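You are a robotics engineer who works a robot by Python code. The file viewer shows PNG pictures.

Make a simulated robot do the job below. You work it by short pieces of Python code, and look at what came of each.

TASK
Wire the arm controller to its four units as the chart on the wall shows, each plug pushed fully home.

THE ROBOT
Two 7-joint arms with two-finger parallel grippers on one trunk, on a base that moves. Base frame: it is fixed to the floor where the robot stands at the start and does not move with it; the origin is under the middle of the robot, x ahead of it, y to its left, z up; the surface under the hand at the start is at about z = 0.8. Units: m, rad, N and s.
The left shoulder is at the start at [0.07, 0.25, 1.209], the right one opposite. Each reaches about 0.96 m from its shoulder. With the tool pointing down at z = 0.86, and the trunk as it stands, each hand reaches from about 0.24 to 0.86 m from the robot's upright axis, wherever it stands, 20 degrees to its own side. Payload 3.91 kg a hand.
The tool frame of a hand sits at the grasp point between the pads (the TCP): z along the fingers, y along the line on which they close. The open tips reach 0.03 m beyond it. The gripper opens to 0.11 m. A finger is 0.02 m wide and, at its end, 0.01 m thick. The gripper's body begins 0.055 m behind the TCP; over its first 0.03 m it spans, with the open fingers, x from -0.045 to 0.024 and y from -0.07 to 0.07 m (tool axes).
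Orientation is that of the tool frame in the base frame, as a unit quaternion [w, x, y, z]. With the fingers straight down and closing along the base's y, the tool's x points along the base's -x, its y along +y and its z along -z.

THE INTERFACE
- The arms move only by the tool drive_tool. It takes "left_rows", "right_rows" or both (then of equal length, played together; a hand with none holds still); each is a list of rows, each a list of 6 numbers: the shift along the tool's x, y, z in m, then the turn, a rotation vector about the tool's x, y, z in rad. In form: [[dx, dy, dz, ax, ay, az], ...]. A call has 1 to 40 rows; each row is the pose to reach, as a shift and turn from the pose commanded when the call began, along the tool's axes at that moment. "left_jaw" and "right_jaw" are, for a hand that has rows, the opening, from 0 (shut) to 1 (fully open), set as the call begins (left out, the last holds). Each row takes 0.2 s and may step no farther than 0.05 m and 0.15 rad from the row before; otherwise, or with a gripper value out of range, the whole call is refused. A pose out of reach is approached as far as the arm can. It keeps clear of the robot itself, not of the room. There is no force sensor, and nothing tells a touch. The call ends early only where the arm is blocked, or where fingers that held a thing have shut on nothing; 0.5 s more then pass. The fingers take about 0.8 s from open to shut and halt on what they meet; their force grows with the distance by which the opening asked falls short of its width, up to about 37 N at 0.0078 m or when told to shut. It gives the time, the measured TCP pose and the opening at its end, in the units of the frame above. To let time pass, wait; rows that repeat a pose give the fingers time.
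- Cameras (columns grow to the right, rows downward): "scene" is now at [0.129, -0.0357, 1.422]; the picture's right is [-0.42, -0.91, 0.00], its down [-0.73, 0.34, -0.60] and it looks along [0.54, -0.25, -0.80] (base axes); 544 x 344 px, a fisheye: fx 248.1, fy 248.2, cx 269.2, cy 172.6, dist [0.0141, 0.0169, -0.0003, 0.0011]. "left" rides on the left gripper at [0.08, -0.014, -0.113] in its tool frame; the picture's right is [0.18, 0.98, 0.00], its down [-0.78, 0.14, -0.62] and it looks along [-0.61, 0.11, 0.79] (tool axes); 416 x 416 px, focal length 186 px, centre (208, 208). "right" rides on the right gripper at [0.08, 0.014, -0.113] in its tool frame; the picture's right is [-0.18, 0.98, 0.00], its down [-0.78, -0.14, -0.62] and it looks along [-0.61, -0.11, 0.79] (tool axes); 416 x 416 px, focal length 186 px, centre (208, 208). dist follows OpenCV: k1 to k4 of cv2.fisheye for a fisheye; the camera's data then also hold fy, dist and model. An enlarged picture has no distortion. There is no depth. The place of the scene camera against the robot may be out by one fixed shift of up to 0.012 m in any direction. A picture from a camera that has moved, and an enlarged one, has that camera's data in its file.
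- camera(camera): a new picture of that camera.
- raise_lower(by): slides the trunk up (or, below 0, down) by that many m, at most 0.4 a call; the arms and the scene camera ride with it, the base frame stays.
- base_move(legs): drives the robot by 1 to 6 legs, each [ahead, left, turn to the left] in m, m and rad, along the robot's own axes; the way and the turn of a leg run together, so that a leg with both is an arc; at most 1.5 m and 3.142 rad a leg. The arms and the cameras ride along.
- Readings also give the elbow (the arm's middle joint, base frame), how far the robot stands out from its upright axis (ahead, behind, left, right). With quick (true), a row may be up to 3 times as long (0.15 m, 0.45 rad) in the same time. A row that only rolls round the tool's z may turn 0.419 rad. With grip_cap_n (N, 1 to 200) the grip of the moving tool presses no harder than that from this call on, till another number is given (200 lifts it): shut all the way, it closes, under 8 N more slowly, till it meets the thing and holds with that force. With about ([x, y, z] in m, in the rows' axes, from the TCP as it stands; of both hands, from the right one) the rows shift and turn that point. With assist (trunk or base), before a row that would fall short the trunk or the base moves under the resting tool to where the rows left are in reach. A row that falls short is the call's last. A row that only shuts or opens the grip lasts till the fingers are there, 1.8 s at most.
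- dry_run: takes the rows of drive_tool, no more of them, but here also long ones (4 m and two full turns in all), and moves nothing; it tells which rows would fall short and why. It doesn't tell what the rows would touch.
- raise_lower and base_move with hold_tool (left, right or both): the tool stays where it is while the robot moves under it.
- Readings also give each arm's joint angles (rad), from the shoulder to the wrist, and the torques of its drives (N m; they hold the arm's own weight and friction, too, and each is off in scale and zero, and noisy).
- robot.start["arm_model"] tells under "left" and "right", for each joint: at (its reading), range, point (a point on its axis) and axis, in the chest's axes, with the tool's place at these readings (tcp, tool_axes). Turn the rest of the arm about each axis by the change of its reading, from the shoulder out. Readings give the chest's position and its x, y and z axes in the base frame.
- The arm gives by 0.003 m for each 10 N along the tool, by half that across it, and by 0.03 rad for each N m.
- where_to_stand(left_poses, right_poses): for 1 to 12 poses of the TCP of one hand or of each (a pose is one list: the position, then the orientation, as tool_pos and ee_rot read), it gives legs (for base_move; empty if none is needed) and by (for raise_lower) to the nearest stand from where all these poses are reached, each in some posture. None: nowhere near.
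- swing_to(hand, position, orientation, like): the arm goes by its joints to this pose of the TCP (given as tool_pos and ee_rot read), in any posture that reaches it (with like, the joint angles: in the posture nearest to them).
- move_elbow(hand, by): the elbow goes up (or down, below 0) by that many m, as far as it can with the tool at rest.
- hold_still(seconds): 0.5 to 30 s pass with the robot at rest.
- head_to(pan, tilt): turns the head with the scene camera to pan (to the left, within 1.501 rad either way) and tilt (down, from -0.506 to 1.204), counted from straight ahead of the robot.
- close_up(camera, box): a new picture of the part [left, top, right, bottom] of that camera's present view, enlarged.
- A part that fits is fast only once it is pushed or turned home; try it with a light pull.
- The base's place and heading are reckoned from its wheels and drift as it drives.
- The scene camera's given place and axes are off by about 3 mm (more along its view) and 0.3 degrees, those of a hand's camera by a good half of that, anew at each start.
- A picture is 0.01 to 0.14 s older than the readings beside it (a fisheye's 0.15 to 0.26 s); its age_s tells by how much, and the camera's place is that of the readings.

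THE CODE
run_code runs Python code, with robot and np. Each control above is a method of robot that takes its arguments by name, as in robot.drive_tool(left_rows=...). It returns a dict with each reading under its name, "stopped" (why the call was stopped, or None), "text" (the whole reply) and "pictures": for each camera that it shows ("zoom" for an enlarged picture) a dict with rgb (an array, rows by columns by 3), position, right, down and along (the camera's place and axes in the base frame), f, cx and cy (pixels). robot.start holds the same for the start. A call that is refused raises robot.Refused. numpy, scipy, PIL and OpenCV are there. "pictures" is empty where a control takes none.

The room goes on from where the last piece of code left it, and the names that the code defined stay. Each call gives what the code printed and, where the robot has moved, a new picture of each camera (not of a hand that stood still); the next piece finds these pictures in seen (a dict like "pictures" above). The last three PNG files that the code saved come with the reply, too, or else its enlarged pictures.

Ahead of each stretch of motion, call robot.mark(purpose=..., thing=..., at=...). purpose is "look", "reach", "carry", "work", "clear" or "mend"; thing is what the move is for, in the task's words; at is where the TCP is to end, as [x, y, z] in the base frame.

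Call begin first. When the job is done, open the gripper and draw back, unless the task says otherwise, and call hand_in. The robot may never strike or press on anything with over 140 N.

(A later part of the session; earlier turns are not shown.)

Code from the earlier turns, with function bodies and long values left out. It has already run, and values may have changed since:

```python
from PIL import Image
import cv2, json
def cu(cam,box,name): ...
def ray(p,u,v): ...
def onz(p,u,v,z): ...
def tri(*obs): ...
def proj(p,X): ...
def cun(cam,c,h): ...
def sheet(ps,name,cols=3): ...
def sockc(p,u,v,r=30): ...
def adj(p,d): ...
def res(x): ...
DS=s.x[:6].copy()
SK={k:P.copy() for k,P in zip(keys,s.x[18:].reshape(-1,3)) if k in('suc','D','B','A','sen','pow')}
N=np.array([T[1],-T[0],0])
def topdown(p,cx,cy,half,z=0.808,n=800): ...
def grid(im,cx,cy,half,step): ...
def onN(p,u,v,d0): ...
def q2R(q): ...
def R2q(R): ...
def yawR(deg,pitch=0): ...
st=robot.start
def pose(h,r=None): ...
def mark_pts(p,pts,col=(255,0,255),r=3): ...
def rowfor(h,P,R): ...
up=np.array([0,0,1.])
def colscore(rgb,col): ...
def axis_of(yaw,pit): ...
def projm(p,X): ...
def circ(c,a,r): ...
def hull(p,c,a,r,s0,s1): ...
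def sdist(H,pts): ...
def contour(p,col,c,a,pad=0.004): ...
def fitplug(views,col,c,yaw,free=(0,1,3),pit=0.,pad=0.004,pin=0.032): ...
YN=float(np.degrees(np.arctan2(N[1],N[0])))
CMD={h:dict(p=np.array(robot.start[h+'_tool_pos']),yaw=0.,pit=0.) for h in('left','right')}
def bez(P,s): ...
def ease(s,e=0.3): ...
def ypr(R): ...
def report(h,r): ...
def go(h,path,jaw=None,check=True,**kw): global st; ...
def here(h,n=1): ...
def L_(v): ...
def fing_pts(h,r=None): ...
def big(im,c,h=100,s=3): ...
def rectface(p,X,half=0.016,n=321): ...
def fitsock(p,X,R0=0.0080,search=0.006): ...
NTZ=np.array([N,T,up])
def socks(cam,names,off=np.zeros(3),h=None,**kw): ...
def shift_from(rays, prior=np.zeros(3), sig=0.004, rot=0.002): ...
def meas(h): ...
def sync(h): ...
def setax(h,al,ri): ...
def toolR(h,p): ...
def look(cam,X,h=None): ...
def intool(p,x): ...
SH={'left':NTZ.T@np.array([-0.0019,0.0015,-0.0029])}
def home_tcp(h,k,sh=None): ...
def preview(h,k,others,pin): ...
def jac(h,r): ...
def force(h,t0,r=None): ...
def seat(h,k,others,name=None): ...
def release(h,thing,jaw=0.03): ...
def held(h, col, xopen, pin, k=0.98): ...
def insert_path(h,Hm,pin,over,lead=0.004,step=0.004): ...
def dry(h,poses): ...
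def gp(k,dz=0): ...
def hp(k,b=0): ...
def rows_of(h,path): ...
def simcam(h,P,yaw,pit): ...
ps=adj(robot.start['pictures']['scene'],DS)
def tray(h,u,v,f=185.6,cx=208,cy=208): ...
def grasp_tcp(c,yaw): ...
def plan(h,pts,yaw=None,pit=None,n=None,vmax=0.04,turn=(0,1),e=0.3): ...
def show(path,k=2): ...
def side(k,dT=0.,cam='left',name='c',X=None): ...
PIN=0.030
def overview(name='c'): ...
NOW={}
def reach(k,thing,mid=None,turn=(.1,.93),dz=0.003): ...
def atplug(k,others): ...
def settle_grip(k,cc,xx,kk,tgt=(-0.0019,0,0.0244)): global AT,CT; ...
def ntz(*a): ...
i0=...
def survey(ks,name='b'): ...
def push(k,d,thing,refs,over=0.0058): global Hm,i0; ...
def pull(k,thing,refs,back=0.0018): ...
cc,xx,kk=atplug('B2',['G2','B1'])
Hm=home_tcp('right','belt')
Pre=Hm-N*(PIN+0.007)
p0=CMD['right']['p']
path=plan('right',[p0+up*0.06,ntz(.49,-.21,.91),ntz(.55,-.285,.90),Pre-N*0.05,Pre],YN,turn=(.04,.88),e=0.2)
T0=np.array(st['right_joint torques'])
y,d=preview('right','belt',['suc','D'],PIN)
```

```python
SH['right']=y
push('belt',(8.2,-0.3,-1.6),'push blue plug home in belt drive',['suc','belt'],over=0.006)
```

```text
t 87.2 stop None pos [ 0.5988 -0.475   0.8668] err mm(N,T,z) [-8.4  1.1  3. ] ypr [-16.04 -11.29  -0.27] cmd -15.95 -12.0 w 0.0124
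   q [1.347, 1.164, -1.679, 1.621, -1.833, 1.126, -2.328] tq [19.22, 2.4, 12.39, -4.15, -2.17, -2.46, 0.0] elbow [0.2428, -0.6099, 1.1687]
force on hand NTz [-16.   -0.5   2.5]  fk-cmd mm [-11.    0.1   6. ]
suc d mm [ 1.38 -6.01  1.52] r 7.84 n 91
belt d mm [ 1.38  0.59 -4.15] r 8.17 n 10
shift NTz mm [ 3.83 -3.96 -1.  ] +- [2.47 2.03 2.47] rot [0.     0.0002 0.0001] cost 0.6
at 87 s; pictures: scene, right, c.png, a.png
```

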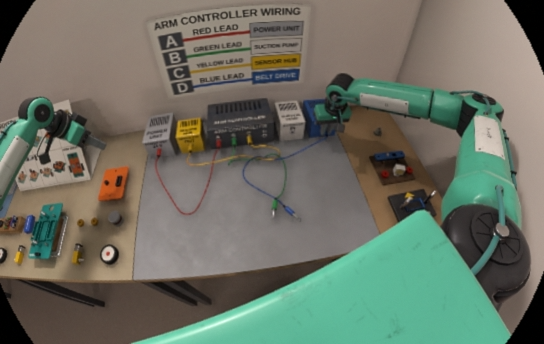

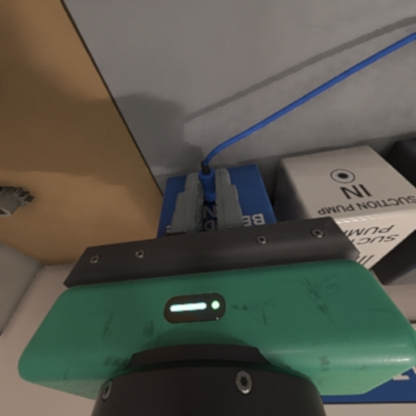

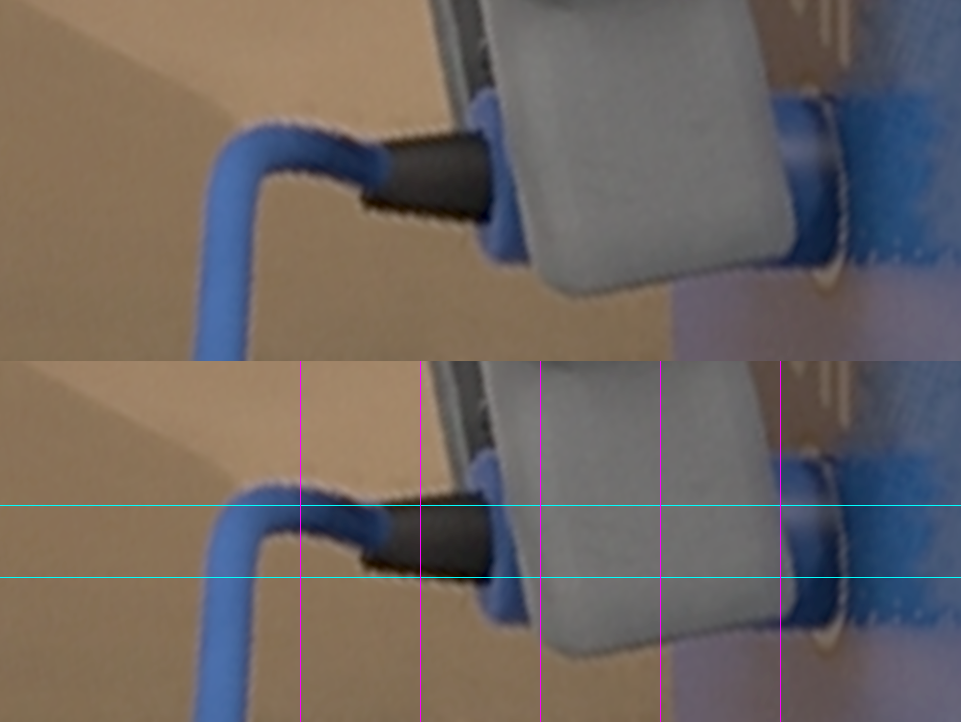

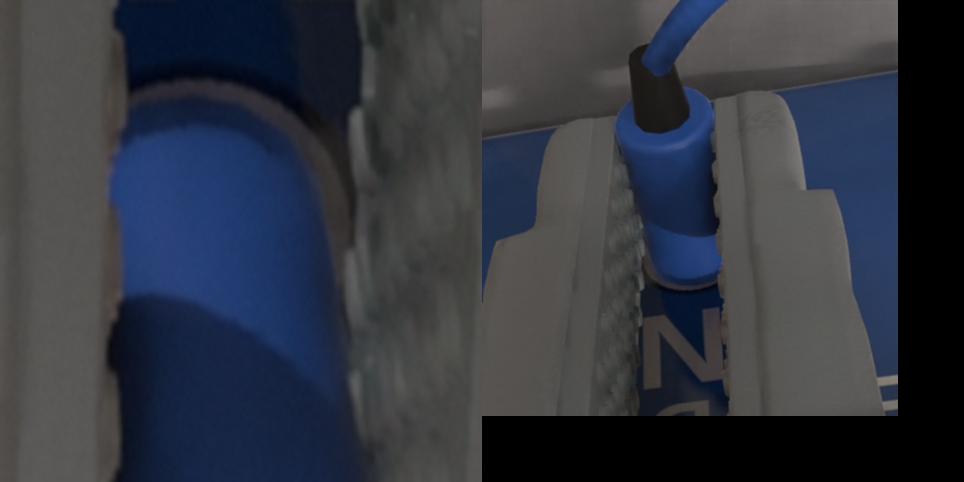

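```python
pull('belt','light pull on blue plug in belt drive',['suc','belt'],back=0.0016)
pp=adj(robot.camera(camera='scene')['pictures']['scene'],DS)
NOW['G2'][:3]=onz(pp,275,205,0.8085)
survey(['G2','B1']);overview()
```

```text
t 87.9 stop None pos [ 0.5985 -0.475   0.8664] err mm(N,T,z) [-1.1  1.1  2.6] ypr [-16.06 -11.95  -0.05] cmd -15.95 -12.0 w 0.0124
   q [1.346, 1.175, -1.677, 1.639, -1.847, 1.117, -2.314] tq [14.97, 3.14, 8.72, 0.88, 0.14, -0.4, -0.01] elbow [0.2379, -0.612, 1.1668]
force on hand NTz [ 0.6 -1.6  0.2]  fk-cmd mm [-2.1  0.5  6.9]
suc d mm [ 1.38  0.   -5.1 ] r 8.32 n 91
belt d mm [ 1.38 -0.9   2.74] r 7.90 n 7
shift NTz mm [-0.46 -1.5  -3.3 ] +- [2.51 2.04 2.44] rot [-0. -0. -0.] cost 0.0
green c [ 0.4397 -0.2013  0.8085] yaw 146.9 pit 0.0 r 0.0070 L 0.0276 med 0.18
   moved [-1.4 -0.1  0. ]
blue c [ 0.4049 -0.2305  0.8079] yaw 199.1 pit 0.0 r 0.0070 L 0.0276 med 0.10
   moved [-0.9 -4.9  0. ]
at 88 s; pictures: scene, a.png, b.png, c.png
```

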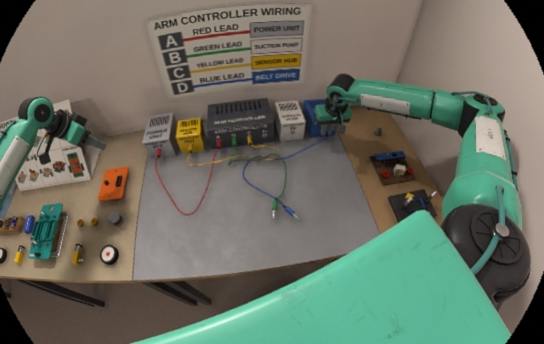

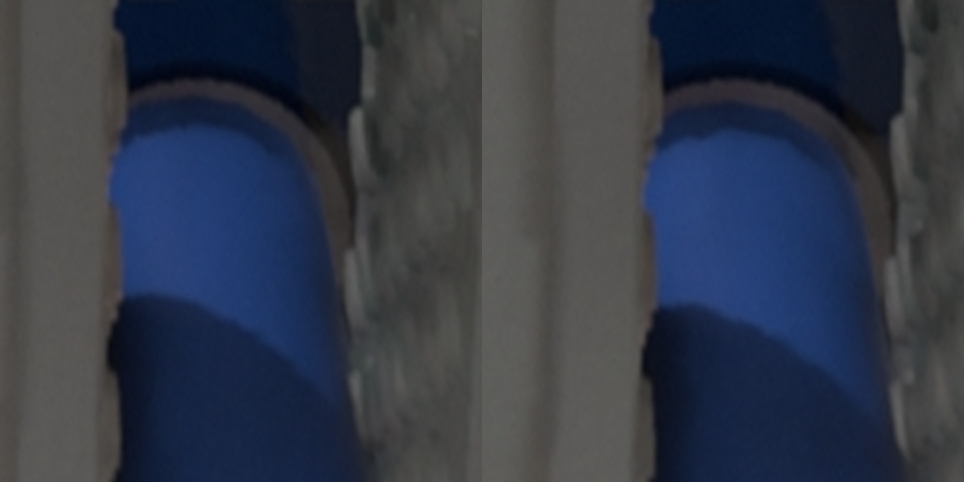

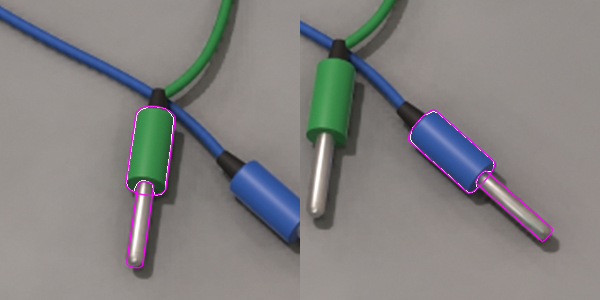

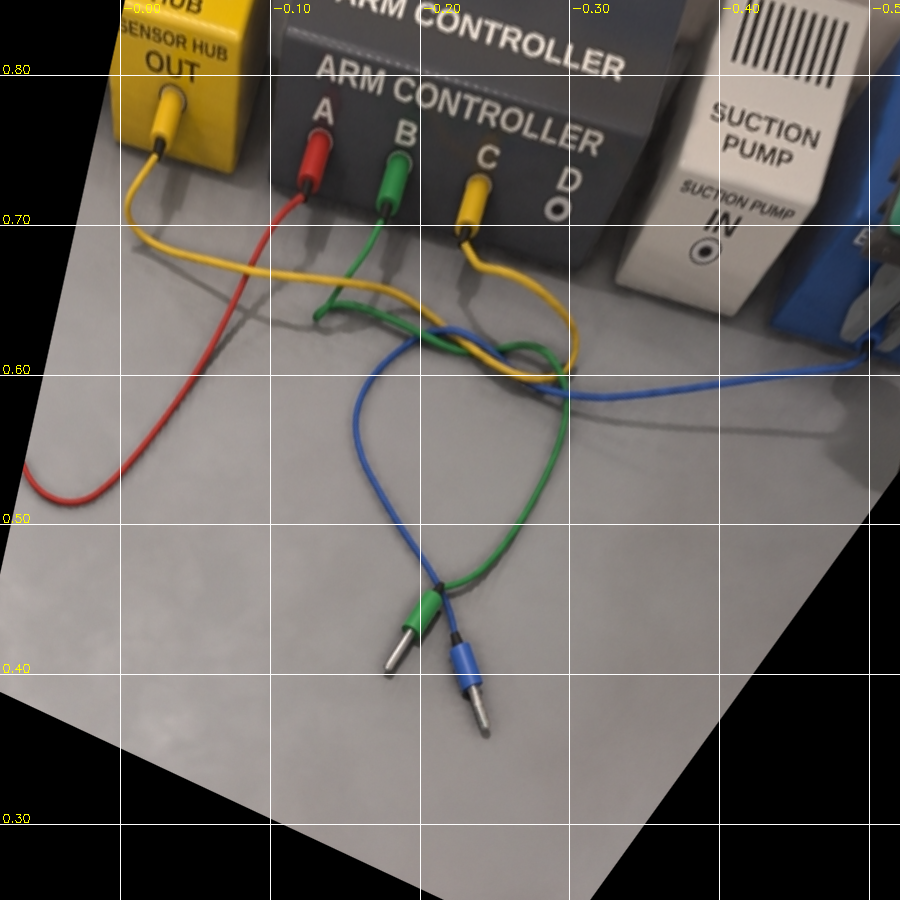

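```python
go('right',plan('right',[Hm-N*0.0024],n=1),check=False)
force('right',T0)
i1=seat('right','belt',['suc']);sheet([i0[0],i1[0]],'a')
```

```text
t 88.5 stop None pos [ 0.5989 -0.4755  0.8666] err mm(N,T,z) [0.2 0.7 2.8] ypr [-15.82 -12.3   -0.15] cmd -15.95 -12.0 w 0.0124
   q [1.344, 1.178, -1.677, 1.646, -1.855, 1.112, -2.309] tq [12.87, 3.88, 7.39, 2.43, 0.76, 0.43, 0.02] elbow [0.2381, -0.6168, 1.1698]
force on hand NTz [ 6.2 -1.2 -0.4]  fk-cmd mm [-1.7  0.8  5.3]
suc d mm [ 1.38  0.7  -5.44] r 8.37 n 91
shift NTz mm [-0.81 -1.09 -3.32] +- [2.52 2.05 2.42] rot [-0.     -0.     -0.0001] cost 0.1
at 89 s; pictures: scene, a.png
```

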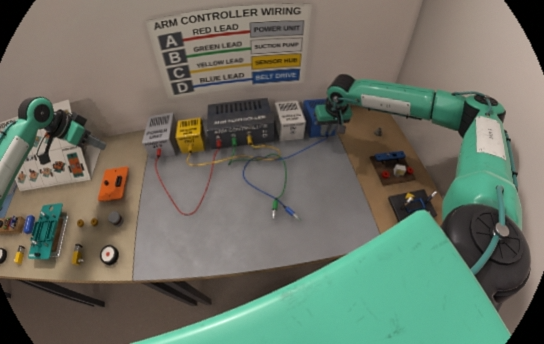

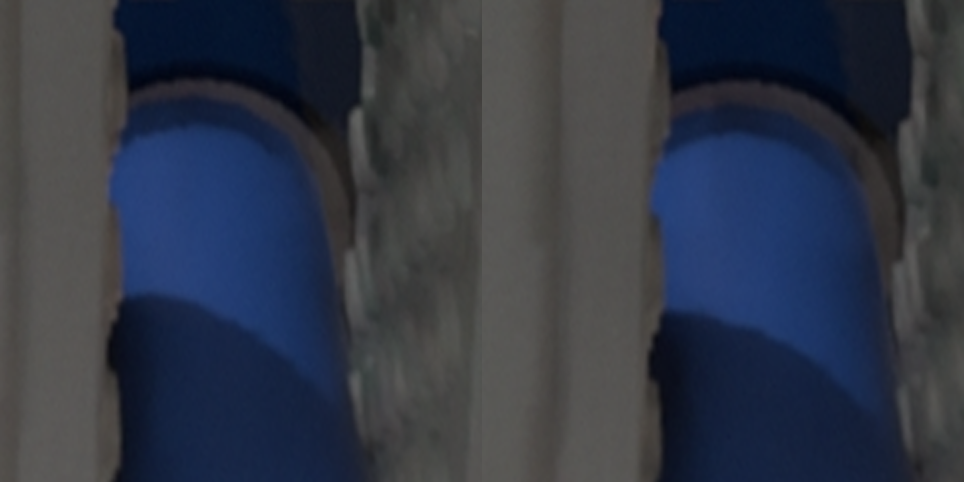

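```python
release('right','blue plug in belt drive',jaw=0.023)
yw=np.degrees(NOW['G2'][3])-360
Rg=yawR(yw,-8.)
G=NOW['G2'][:3]+ntz(0.002,-0.0015,0)-Rg.apply([-0.0005,0,0.025]);G[2]=0.833
robot.mark(purpose='reach',thing='green lead, second plug',at=L_(G))
p0=CMD['right']['p'];E=G+up*0.012
path=plan('right',[p0+up*0.03,p0+up*0.08,E+up*0.11,E+up*0.05,E],yw,-8.,turn=(.08,.93),e=0.15)
show(path);go('right',path)
c=look('right',NOW['G2'][:3],35);b=adj(look('scene',NOW['G2'][:3]),DS)
xx,im=fitplug([c],'green',NOW['G2'][:3]-up*.003,yw,free=(0,1,2,3),pad=.006,pin=.03);intool(c,xx)
u0,v0=proj(b,NOW['G2'][:3]).astype(int)-140
sheet([cv2.resize(c['rgb'],None,fx=2,fy=2,interpolation=cv2.INTER_CUBIC),big(b['rgb'],proj(b,NOW['G2'][:3]),140,3)],'a');sheet(im,'b')
```

```text
t 89.3 stop None pos [ 0.5985 -0.4746  0.865 ] err mm(N,T,z) [-0.4  1.5  1.2] ypr [-15.97 -11.8    0.15] cmd -15.95 -12.0 w 0.0225
   q [1.344, 1.18, -1.677, 1.646, -1.847, 1.115, -2.314] tq [16.49, 3.85, 9.4, 0.2, -0.11, -0.1, 0.04] elbow [0.2392, -0.6119, 1.1678]
[[   0.598   -0.476    0.87     0.706   -0.293  -15.949]
 [   0.595   -0.47     0.887    0.701   -0.289  -19.954]
 [   0.584   -0.451    0.904    0.685   -0.273  -35.141]
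 [   0.571   -0.427    0.914    0.666   -0.254  -51.585]
 [   0.557   -0.403    0.92     0.646   -0.234  -68.028]
 [   0.543   -0.378    0.924    0.626   -0.214  -84.472]
 [   0.528   -0.353    0.926    0.605   -0.194 -100.915]
 [   0.514   -0.328    0.926    0.584   -0.174 -117.359]
 [   0.5     -0.303    0.924    0.564   -0.154 -133.802]
 [   0.486   -0.278    0.92     0.544   -0.134 -150.246]
 [   0.472   -0.254    0.913    0.524   -0.114 -166.689]
 [   0.459   -0.231    0.901    0.505   -0.096 -183.133]
 [   0.449   -0.213    0.882    0.49    -0.081 -199.577]
 [   0.445   -0.206    0.859    0.484   -0.076 -211.901]
 [   0.445   -0.205    0.847    0.484   -0.075 -213.095]]
t 96.0 stop None pos [ 0.4442 -0.2035  0.848 ] err mm(N,T,z) [-0.8  1.8  3. ] ypr [147.15  -8.2    0.15] cmd -213.1 -8.0 w 0.0225
   q [1.161, 0.899, -1.573, 2.065, -1.812, 1.386, 1.747] tq [15.64, 4.49, 7.88, 2.94, 0.05, -0.11, 0.05] elbow [0.3114, -0.5526, 1.1067]
green c [ 0.4374 -0.2026  0.8024] yaw -212.4 pit 0.0 r 0.0070 L 0.0276 med 0.08
   plug in tool mm [-1.41  1.27 43.28] axis [-0.9899  0.0063  0.142 ]
at 96 s; pictures: scene, right, a.png, b.png
```

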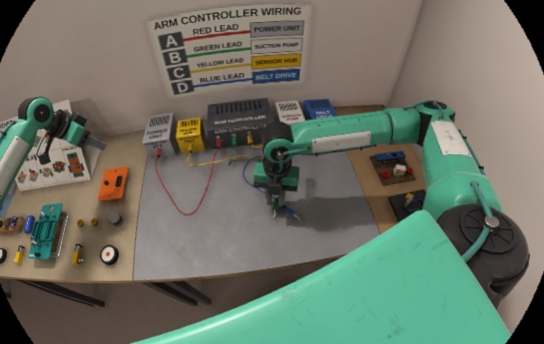

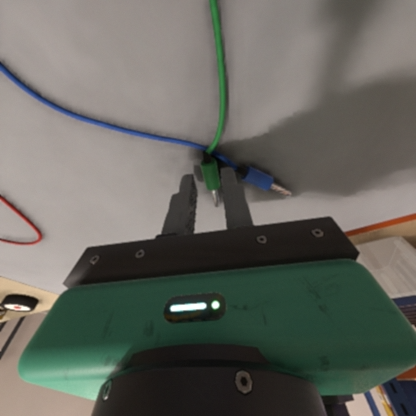

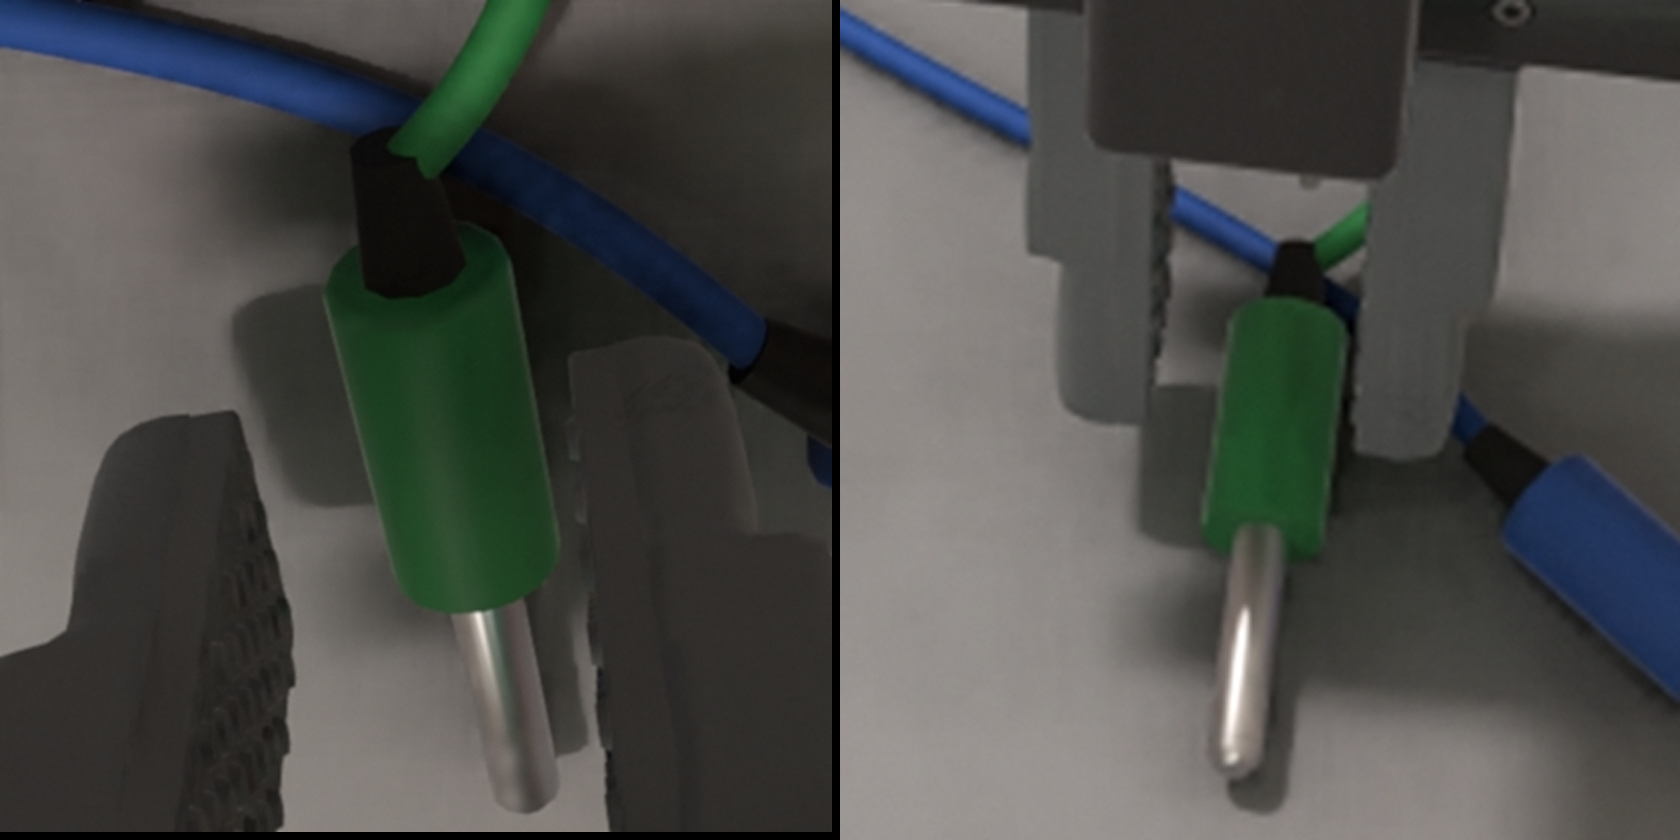

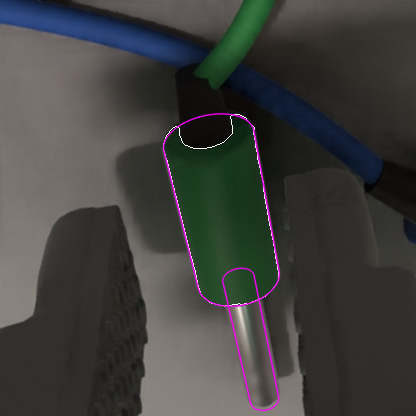

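```python
rays=[(c['position'],xx[:3],NOW['G2'][:3])]
c2=look('right',NOW['B1'][:3],35);x2,_=fitplug([c2],'blue',NOW['B1'][:3]-up*.003,199,free=(0,1,2,3),pad=.006,pin=.03);rays.append((c2['position'],x2[:3],NOW['B1'][:3]))
sh=shift_from(rays,ntz(.002,-.0015,-.001),sig=0.001)[:3]
bs=dict(b);bs['position']=b['position']+sh
def both(h_,s_): return tri((c,h_[0]/2,h_[1]/2),(bs,u0+(s_[0]-840-1)/3,v0+(s_[1]-1)/3))
A_,e1=both((388,153),(1297,255));B_,e2=both((525,780),(1235,752));d_=B_-A_
print(A_,B_,e1,e2,np.linalg.norm(d_),np.degrees(np.arcsin(d_[2]/np.linalg.norm(d_))),np.degrees(np.arctan2(d_[1],d_[0])))
a_=d_/np.linalg.norm(d_);l_=np.cross(up,a_);C_=A_+a_*0.023;print(C_,NOW['G2'][:3]+sh)
for (u,v_),z in[((480,160),.8035),((560,203),.804),((640,255),.805),((700,305),.806),((745,340),.807)]:
    Q=onz(c,u/2,v_/2,z)-C_;print(round(Q@a_*1000,1),round(Q@l_*1000,1))
Q,e=both((748,345),(1475,440));print(Q,(Q-C_)@a_,(Q-C_)@l_)
```

```text
blue c [ 0.4021 -0.2324  0.8023] yaw 198.7 pit 0.0 r 0.0070 L 0.0276 med 0.08
shift NTz mm [ 1.   -2.72 -1.91] +- [0.52 0.37 0.64] rot [ 0.0008 -0.0005 -0.0001] cost 2.9
[ 0.4592 -0.2175  0.8059] [ 0.4044 -0.1827  0.8051] [0.0006, 0.0006] [0.0006, 0.0006] 0.06492221658606845 -0.7335355288719865 147.63094183607555
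[ 0.4398 -0.2052  0.8056] [ 0.4399 -0.2042  0.8066]
-19.8 5.6
-15.5 10.8
-10.6 16.0
-6.1 19.9
-3.0 22.9
[ 0.4282 -0.2257  0.8051] -0.001161567429593268 0.02356553681013263
at 96 s; pictures: 601_zoom.png
```

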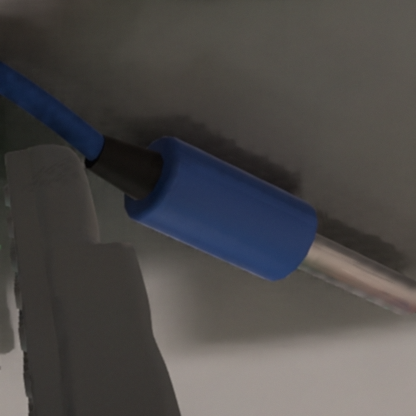

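```python
yw=147.5-360
G=np.array([0.4399,-0.2047,0.8064])-yawR(yw,-8).apply([-0.0005,0.003,0.0252]);print(G)
go('right',plan('right',[G+up*0.009,G],yw-0.2,n=4),check=False)
c=look('right',NOW['G2'][:3],35);b=adj(look('scene',NOW['G2'][:3]),DS)
xx,im=fitplug([c],'green',xx[:3],yw,free=(0,1,2,3),pin=.03);intool(c,xx)
sheet([cv2.resize(im[0],None,fx=2,fy=2,interpolation=cv2.INTER_CUBIC),big(b['rgb'],proj(b,NOW['G2'][:3]),140,3)],'a')
```

```text
[ 0.4449 -0.2043  0.8313]
t 97.2 stop None pos [ 0.4437 -0.2043  0.8346] err mm(N,T,z) [-1.1 -0.3  3.3] ypr [147.14  -8.17   0.26] cmd -212.7 -8.0 w 0.0226
   q [1.14, 0.89, -1.581, 2.047, -1.834, 1.37, 1.742] tq [15.54, 4.34, 7.06, 2.87, -0.06, -0.19, 0.09] elbow [0.3135, -0.5475, 1.0998]
green c [ 0.4377 -0.2018  0.8018] yaw -212.9 pit 0.0 r 0.0070 L 0.0276 med 0.12
   plug in tool mm [-3.13  1.69 30.23] axis [-0.9897 -0.0002  0.1429]
at 97 s; pictures: scene, right, a.png
```

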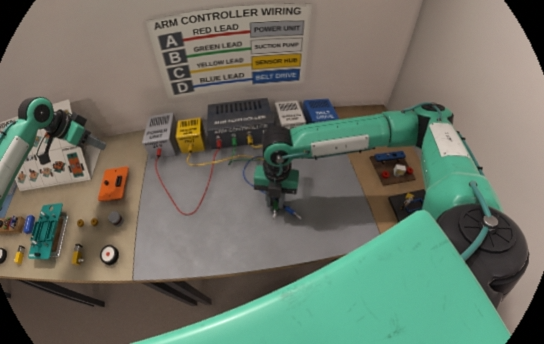

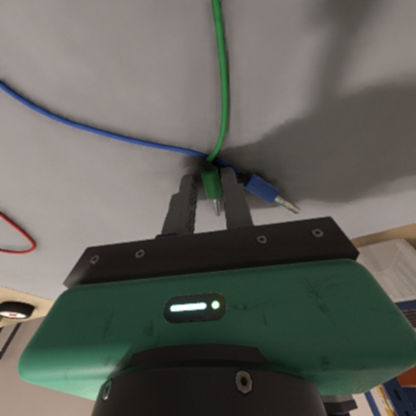

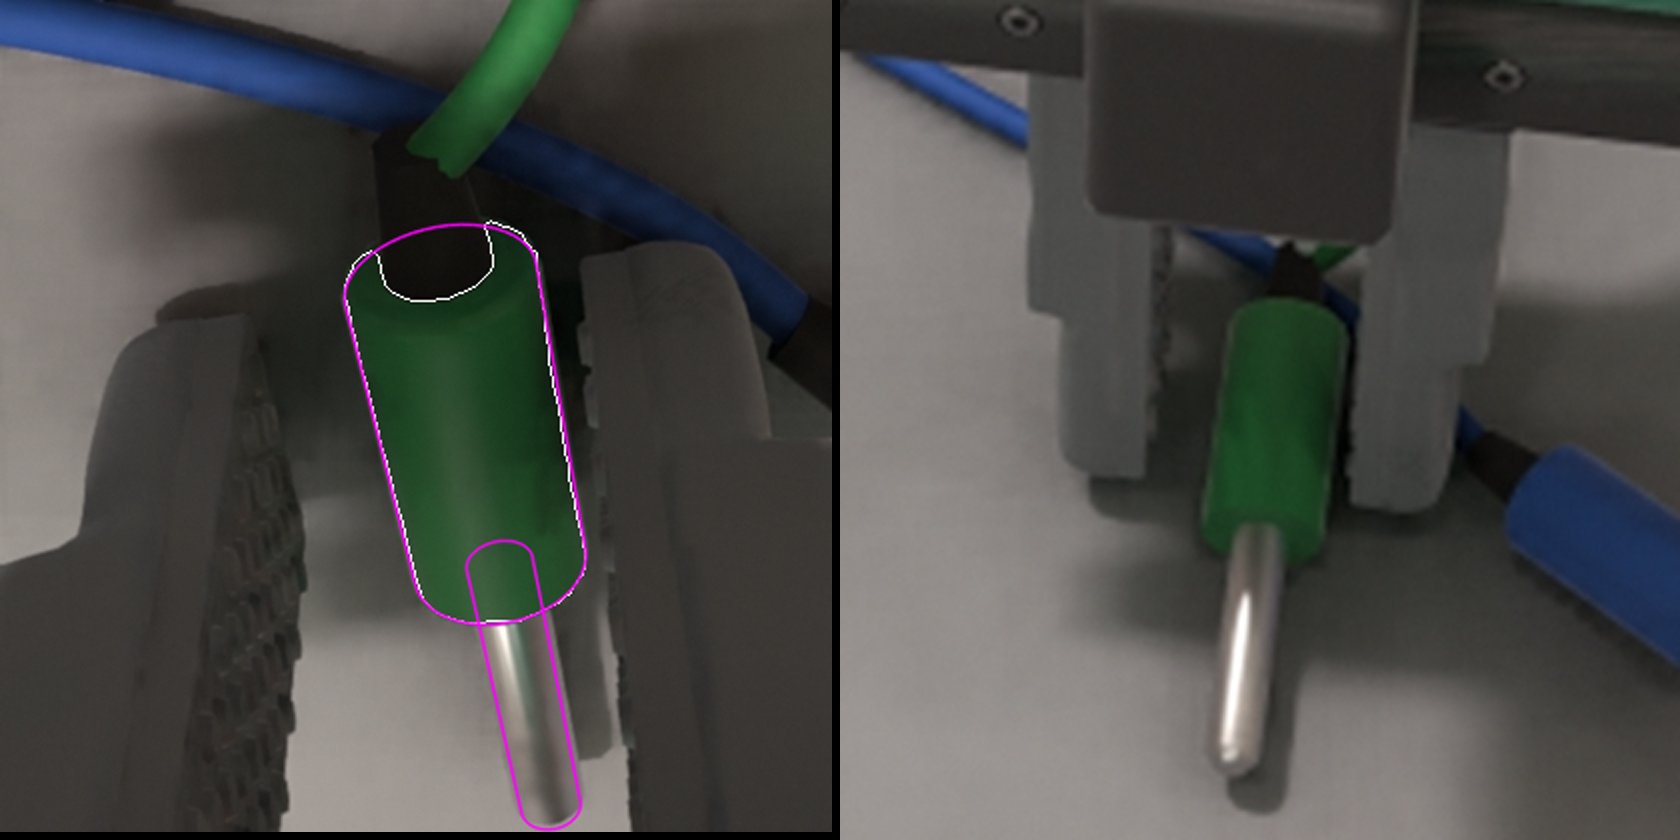

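```python
go('right',here('right'),jaw=0,check=False)
assert 0.011<st['right_gripper_width']<0.0135
CT,AT,im0=held('right','green',xx,0.03,0.964)
SH['right']=ntz(0.0015,-0.002,-0.0033);PG=-8.3
Hm=SK['suc']+SH['right']-0.014*N-yawR(YN,PG).apply(CT);Pre=Hm-N*(PIN+0.007)
p0=CMD['right']['p']
path=plan('right',[p0+up*0.08,ntz(.47,-.15,.92),ntz(.53,-.235,.92),ntz(.60,-.20,.91),Pre-N*0.04+up*0.01,Pre],YN,PG,turn=(.04,.92),e=0.15)
show(path)
robot.mark(purpose='carry',thing='green lead plug to suction pump socket',at=L_(Pre))
go('right',path)
T0=np.array(st['right_joint torques'])
y,d=preview('right','suc',['D'],PIN)
SIDE_OFF=ntz(-0.001,0.005,-0.002)
XB=side('suc')
```

```text
t 97.7 stop None pos [ 0.4435 -0.2043  0.8345] err mm(N,T,z) [-1.3 -0.4  3.2] ypr [146.99  -8.11   0.49] cmd -212.7 -8.0 w 0.0127
   q [1.14, 0.888, -1.581, 2.046, -1.833, 1.374, 1.744] tq [15.87, 3.31, 7.47, 2.79, -0.08, -0.29, 0.08] elbow [0.3125, -0.549, 1.0999]
green c [ 0.4394 -0.2003  0.8018] yaw 147.1 pit 0.0 r 0.0070 L 0.0276 med 0.58
   plug in tool mm [ 0.54 -0.11 24.89] axis [-0.9897 -0.001   0.1431]
[[   0.445   -0.204    0.837    0.484   -0.074 -211.399]
 [   0.444   -0.207    0.855    0.484   -0.077 -198.369]
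 [   0.44    -0.219    0.877    0.484   -0.09  -181.424]
 [   0.438   -0.239    0.894    0.487   -0.109 -164.48 ]
 [   0.439   -0.262    0.904    0.494   -0.131 -147.536]
 [   0.445   -0.287    0.91     0.506   -0.153 -130.591]
 [   0.456   -0.31     0.911    0.524   -0.172 -113.647]
 [   0.473   -0.329    0.91     0.545   -0.186  -96.703]
 [   0.495   -0.342    0.905    0.57    -0.193  -79.758]
 [   0.518   -0.35     0.897    0.594   -0.194  -62.814]
 [   0.542   -0.353    0.888    0.618   -0.19   -45.87 ]
 [   0.566   -0.354    0.878    0.641   -0.185  -28.925]
 [   0.587   -0.355    0.869    0.662   -0.18   -16.802]
 [   0.598   -0.358    0.865    0.673   -0.18   -15.949]]
t 103.9 stop None pos [ 0.5975 -0.3573  0.8681] err mm(N,T,z) [-2.1  0.2  3.4] ypr [-15.89  -8.37  -0.22] cmd -15.95 -8.3 w 0.0127
   q [1.414, 1.007, -1.754, 1.738, -1.852, 1.201, -2.058] tq [18.26, 2.97, 9.57, 0.9, -0.09, -0.08, 0.12] elbow [0.2991, -0.5786, 1.1685]
D d mm [ 1.5  -0.88 -2.95] r 8.22 n 91
suc d mm [ 1.5  -0.91 -3.27] r 8.20 n 34
shift NTz mm [ 1.38 -0.9  -3.05] +- [0.55 0.44 0.52] rot [-0.0006  0.0002  0.0005] cost 0.3
socket - tip (N,T,z) mm [6.8  1.15 0.04] axis NTz [1.     0.0001 0.0044]
side sock [-1.    4.66 -3.14] 43
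at 104 s; pictures: scene, right, a.png, b.png, c.png
```

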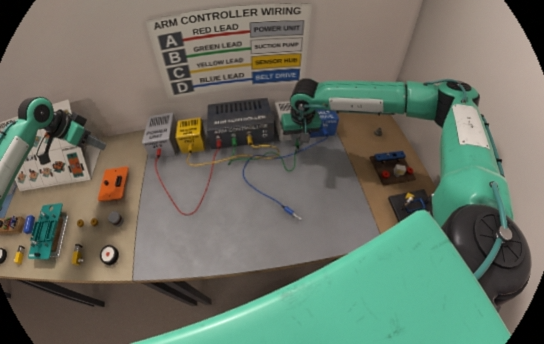

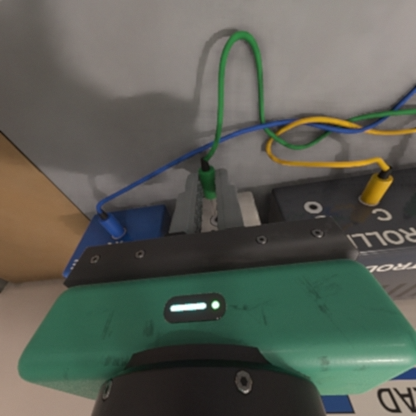

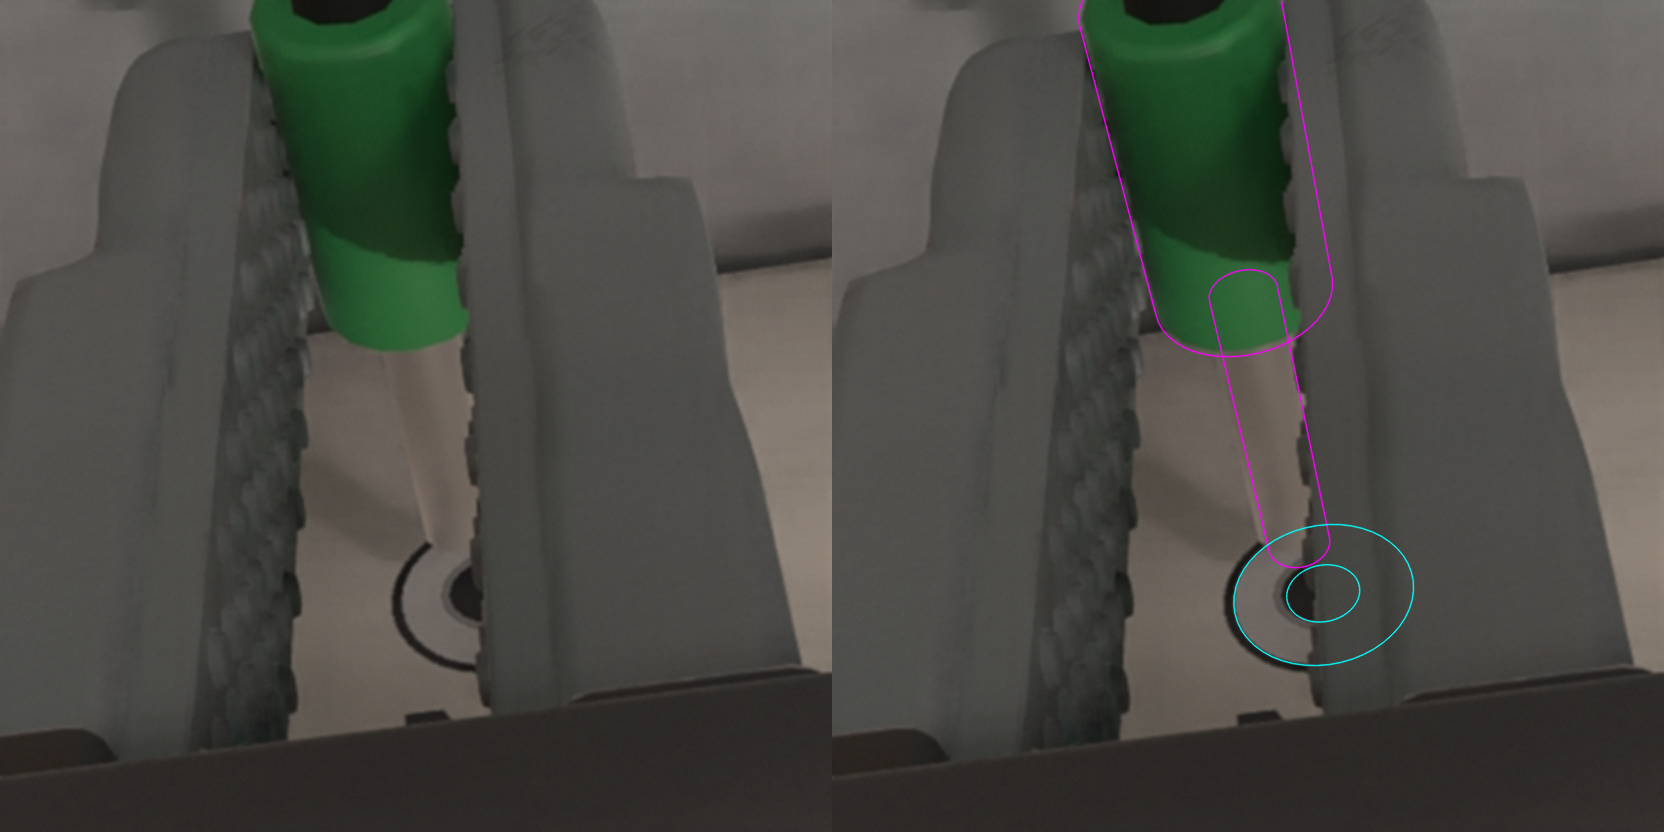

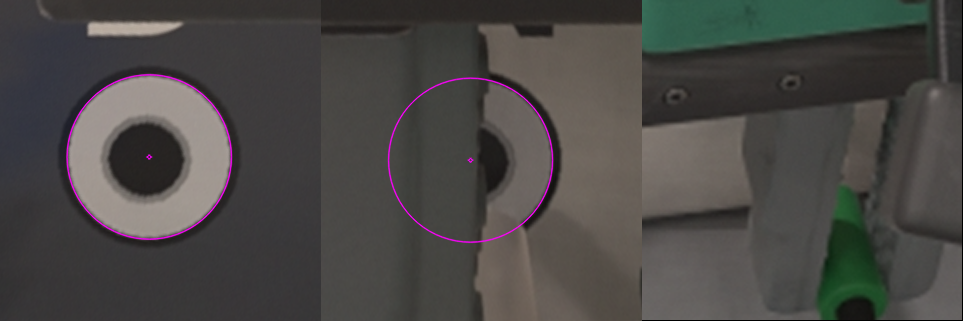

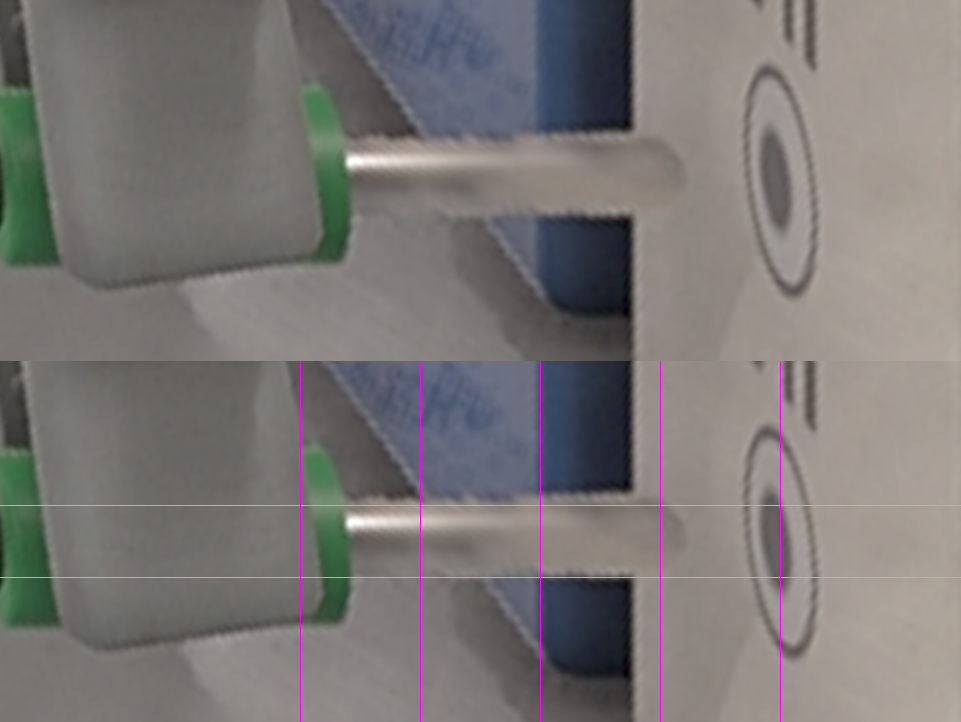

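```python
SH['right']=y
push('suc',(7.6,1.4,-0.2),'push green plug home in suction pump',['D'],over=0.006)
```

```text
t 106.2 stop None pos [ 0.6341 -0.3668  0.8678] err mm(N,T,z) [-7.9 -0.2  3.3] ypr [-16.    -7.8   -0.29] cmd -15.95 -8.3 w 0.0127
   q [1.41, 0.941, -1.733, 1.583, -1.794, 1.206, -2.157] tq [22.7, 1.78, 11.72, -4.64, -2.38, -2.05, 0.03] elbow [0.3197, -0.5643, 1.1649]
force on hand NTz [-16.4  -1.2   4. ]  fk-cmd mm [-10.5  -0.8   7. ]
D d mm [ 2.38 -4.54  1.93] r 7.85 n 91
shift NTz mm [ 4.93 -2.66 -1.05] +- [2.4  1.76 2.73] rot [0.0001 0.0002 0.0001] cost 0.6
at 106 s; pictures: scene, right, c.png, a.png
```

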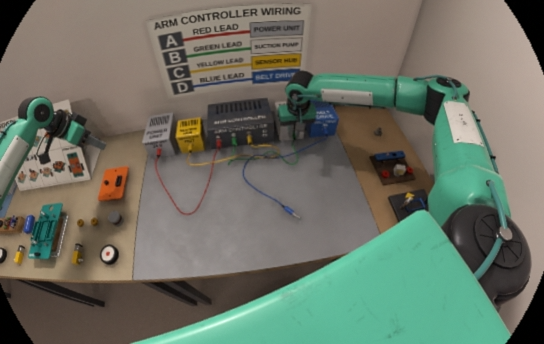

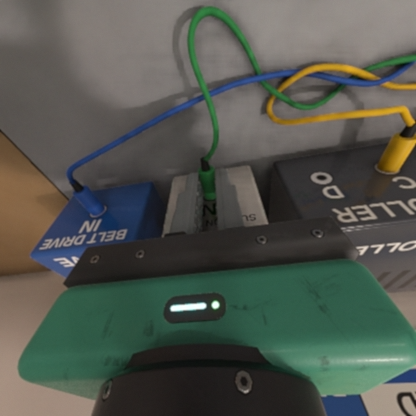

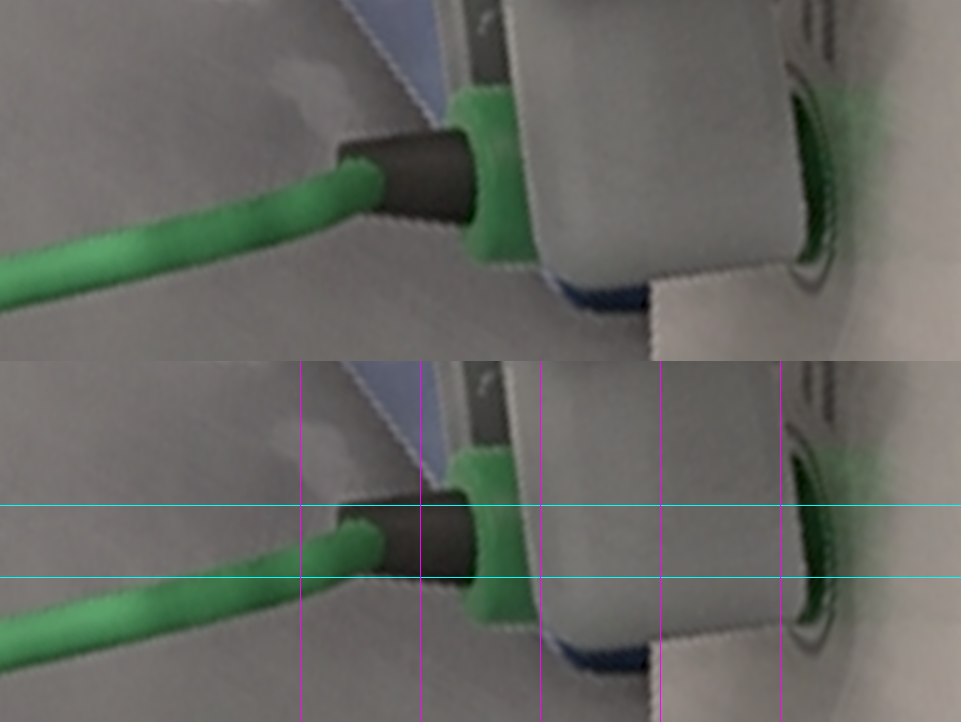

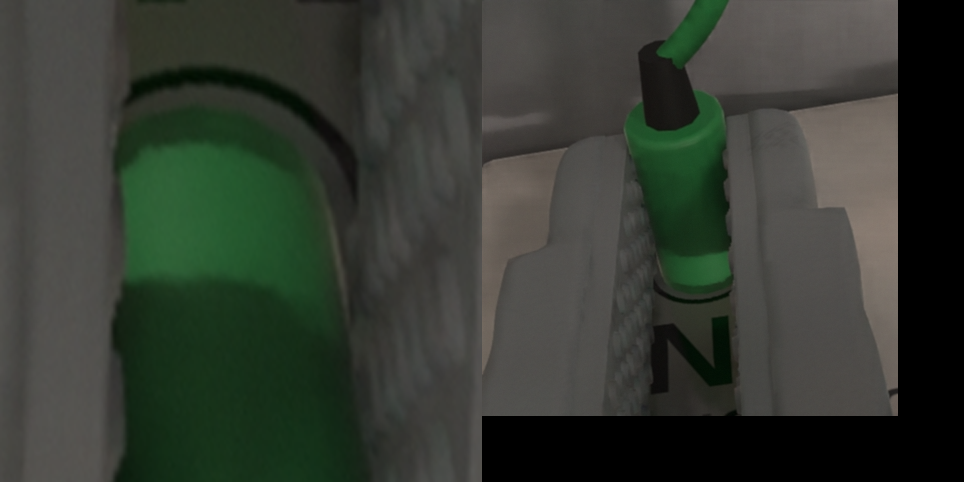

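```python
pull('suc','light pull on green plug in suction pump',['D'],back=0.002)
survey(['B1']);overview()
# height of the leads where they cross D's approach: left-camera view on the vertical plane through D
p=look('left',SK['D']-N*0.06)
X=SK['D']+ntz(-0.001,0.005,-0.002)
gn=np.linspace(-0.14,0.02,961);gz=np.linspace(0.03,-0.05,481);Z,A=np.meshgrid(gz,gn,indexing='ij')
def vplane(p,X):
    uv=projm(p,X+A[...,None]*N+Z[...,None]*up);im=cv2.remap(p['rgb'],uv[...,0].astype('f'),uv[...,1].astype('f'),cv2.INTER_CUBIC)
    for z in(0,-10,-20,-30,-40): cv2.line(im,(0,180-z*6),(960,180-z*6),(0,255,255),1)
    for a in range(0,-140,-20): cv2.line(im,(840+a*6,0),(840+a*6,480),(255,0,255),1)
    return im
sheet([vplane(p,X),vplane(look('right',SK['D']-N*0.05-up*0.02,90),SK['D']+ntz(0,-.001,-.003))],'b',1)
```

```text
t 107.0 stop None pos [ 0.6338 -0.3666  0.8674] err mm(N,T,z) [-0.3 -0.1  2.9] ypr [-16.12  -8.39  -0.32] cmd -15.95 -8.3 w 0.0127
   q [1.41, 0.951, -1.733, 1.607, -1.815, 1.203, -2.135] tq [18.93, 0.98, 9.38, 2.22, 0.31, -0.48, 0.08] elbow [0.3167, -0.5646, 1.1684]
force on hand NTz [ 0.9 -2.7  0.2]  fk-cmd mm [-3.2 -0.6  6. ]
D d mm [ 2.38  1.01 -6.46] r 8.41 n 90
shift NTz mm [ 0.15 -0.59 -3.95] +- [2.44 1.76 2.71] rot [-0.     -0.0001 -0.    ] cost 0.1
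blue c [ 0.4076 -0.2292  0.8079] yaw 204.7 pit 0.0 r 0.0070 L 0.0276 med 0.10
   moved [2.7 1.3 0. ]
at 107 s; pictures: scene, a.png, c.png, b.png
```

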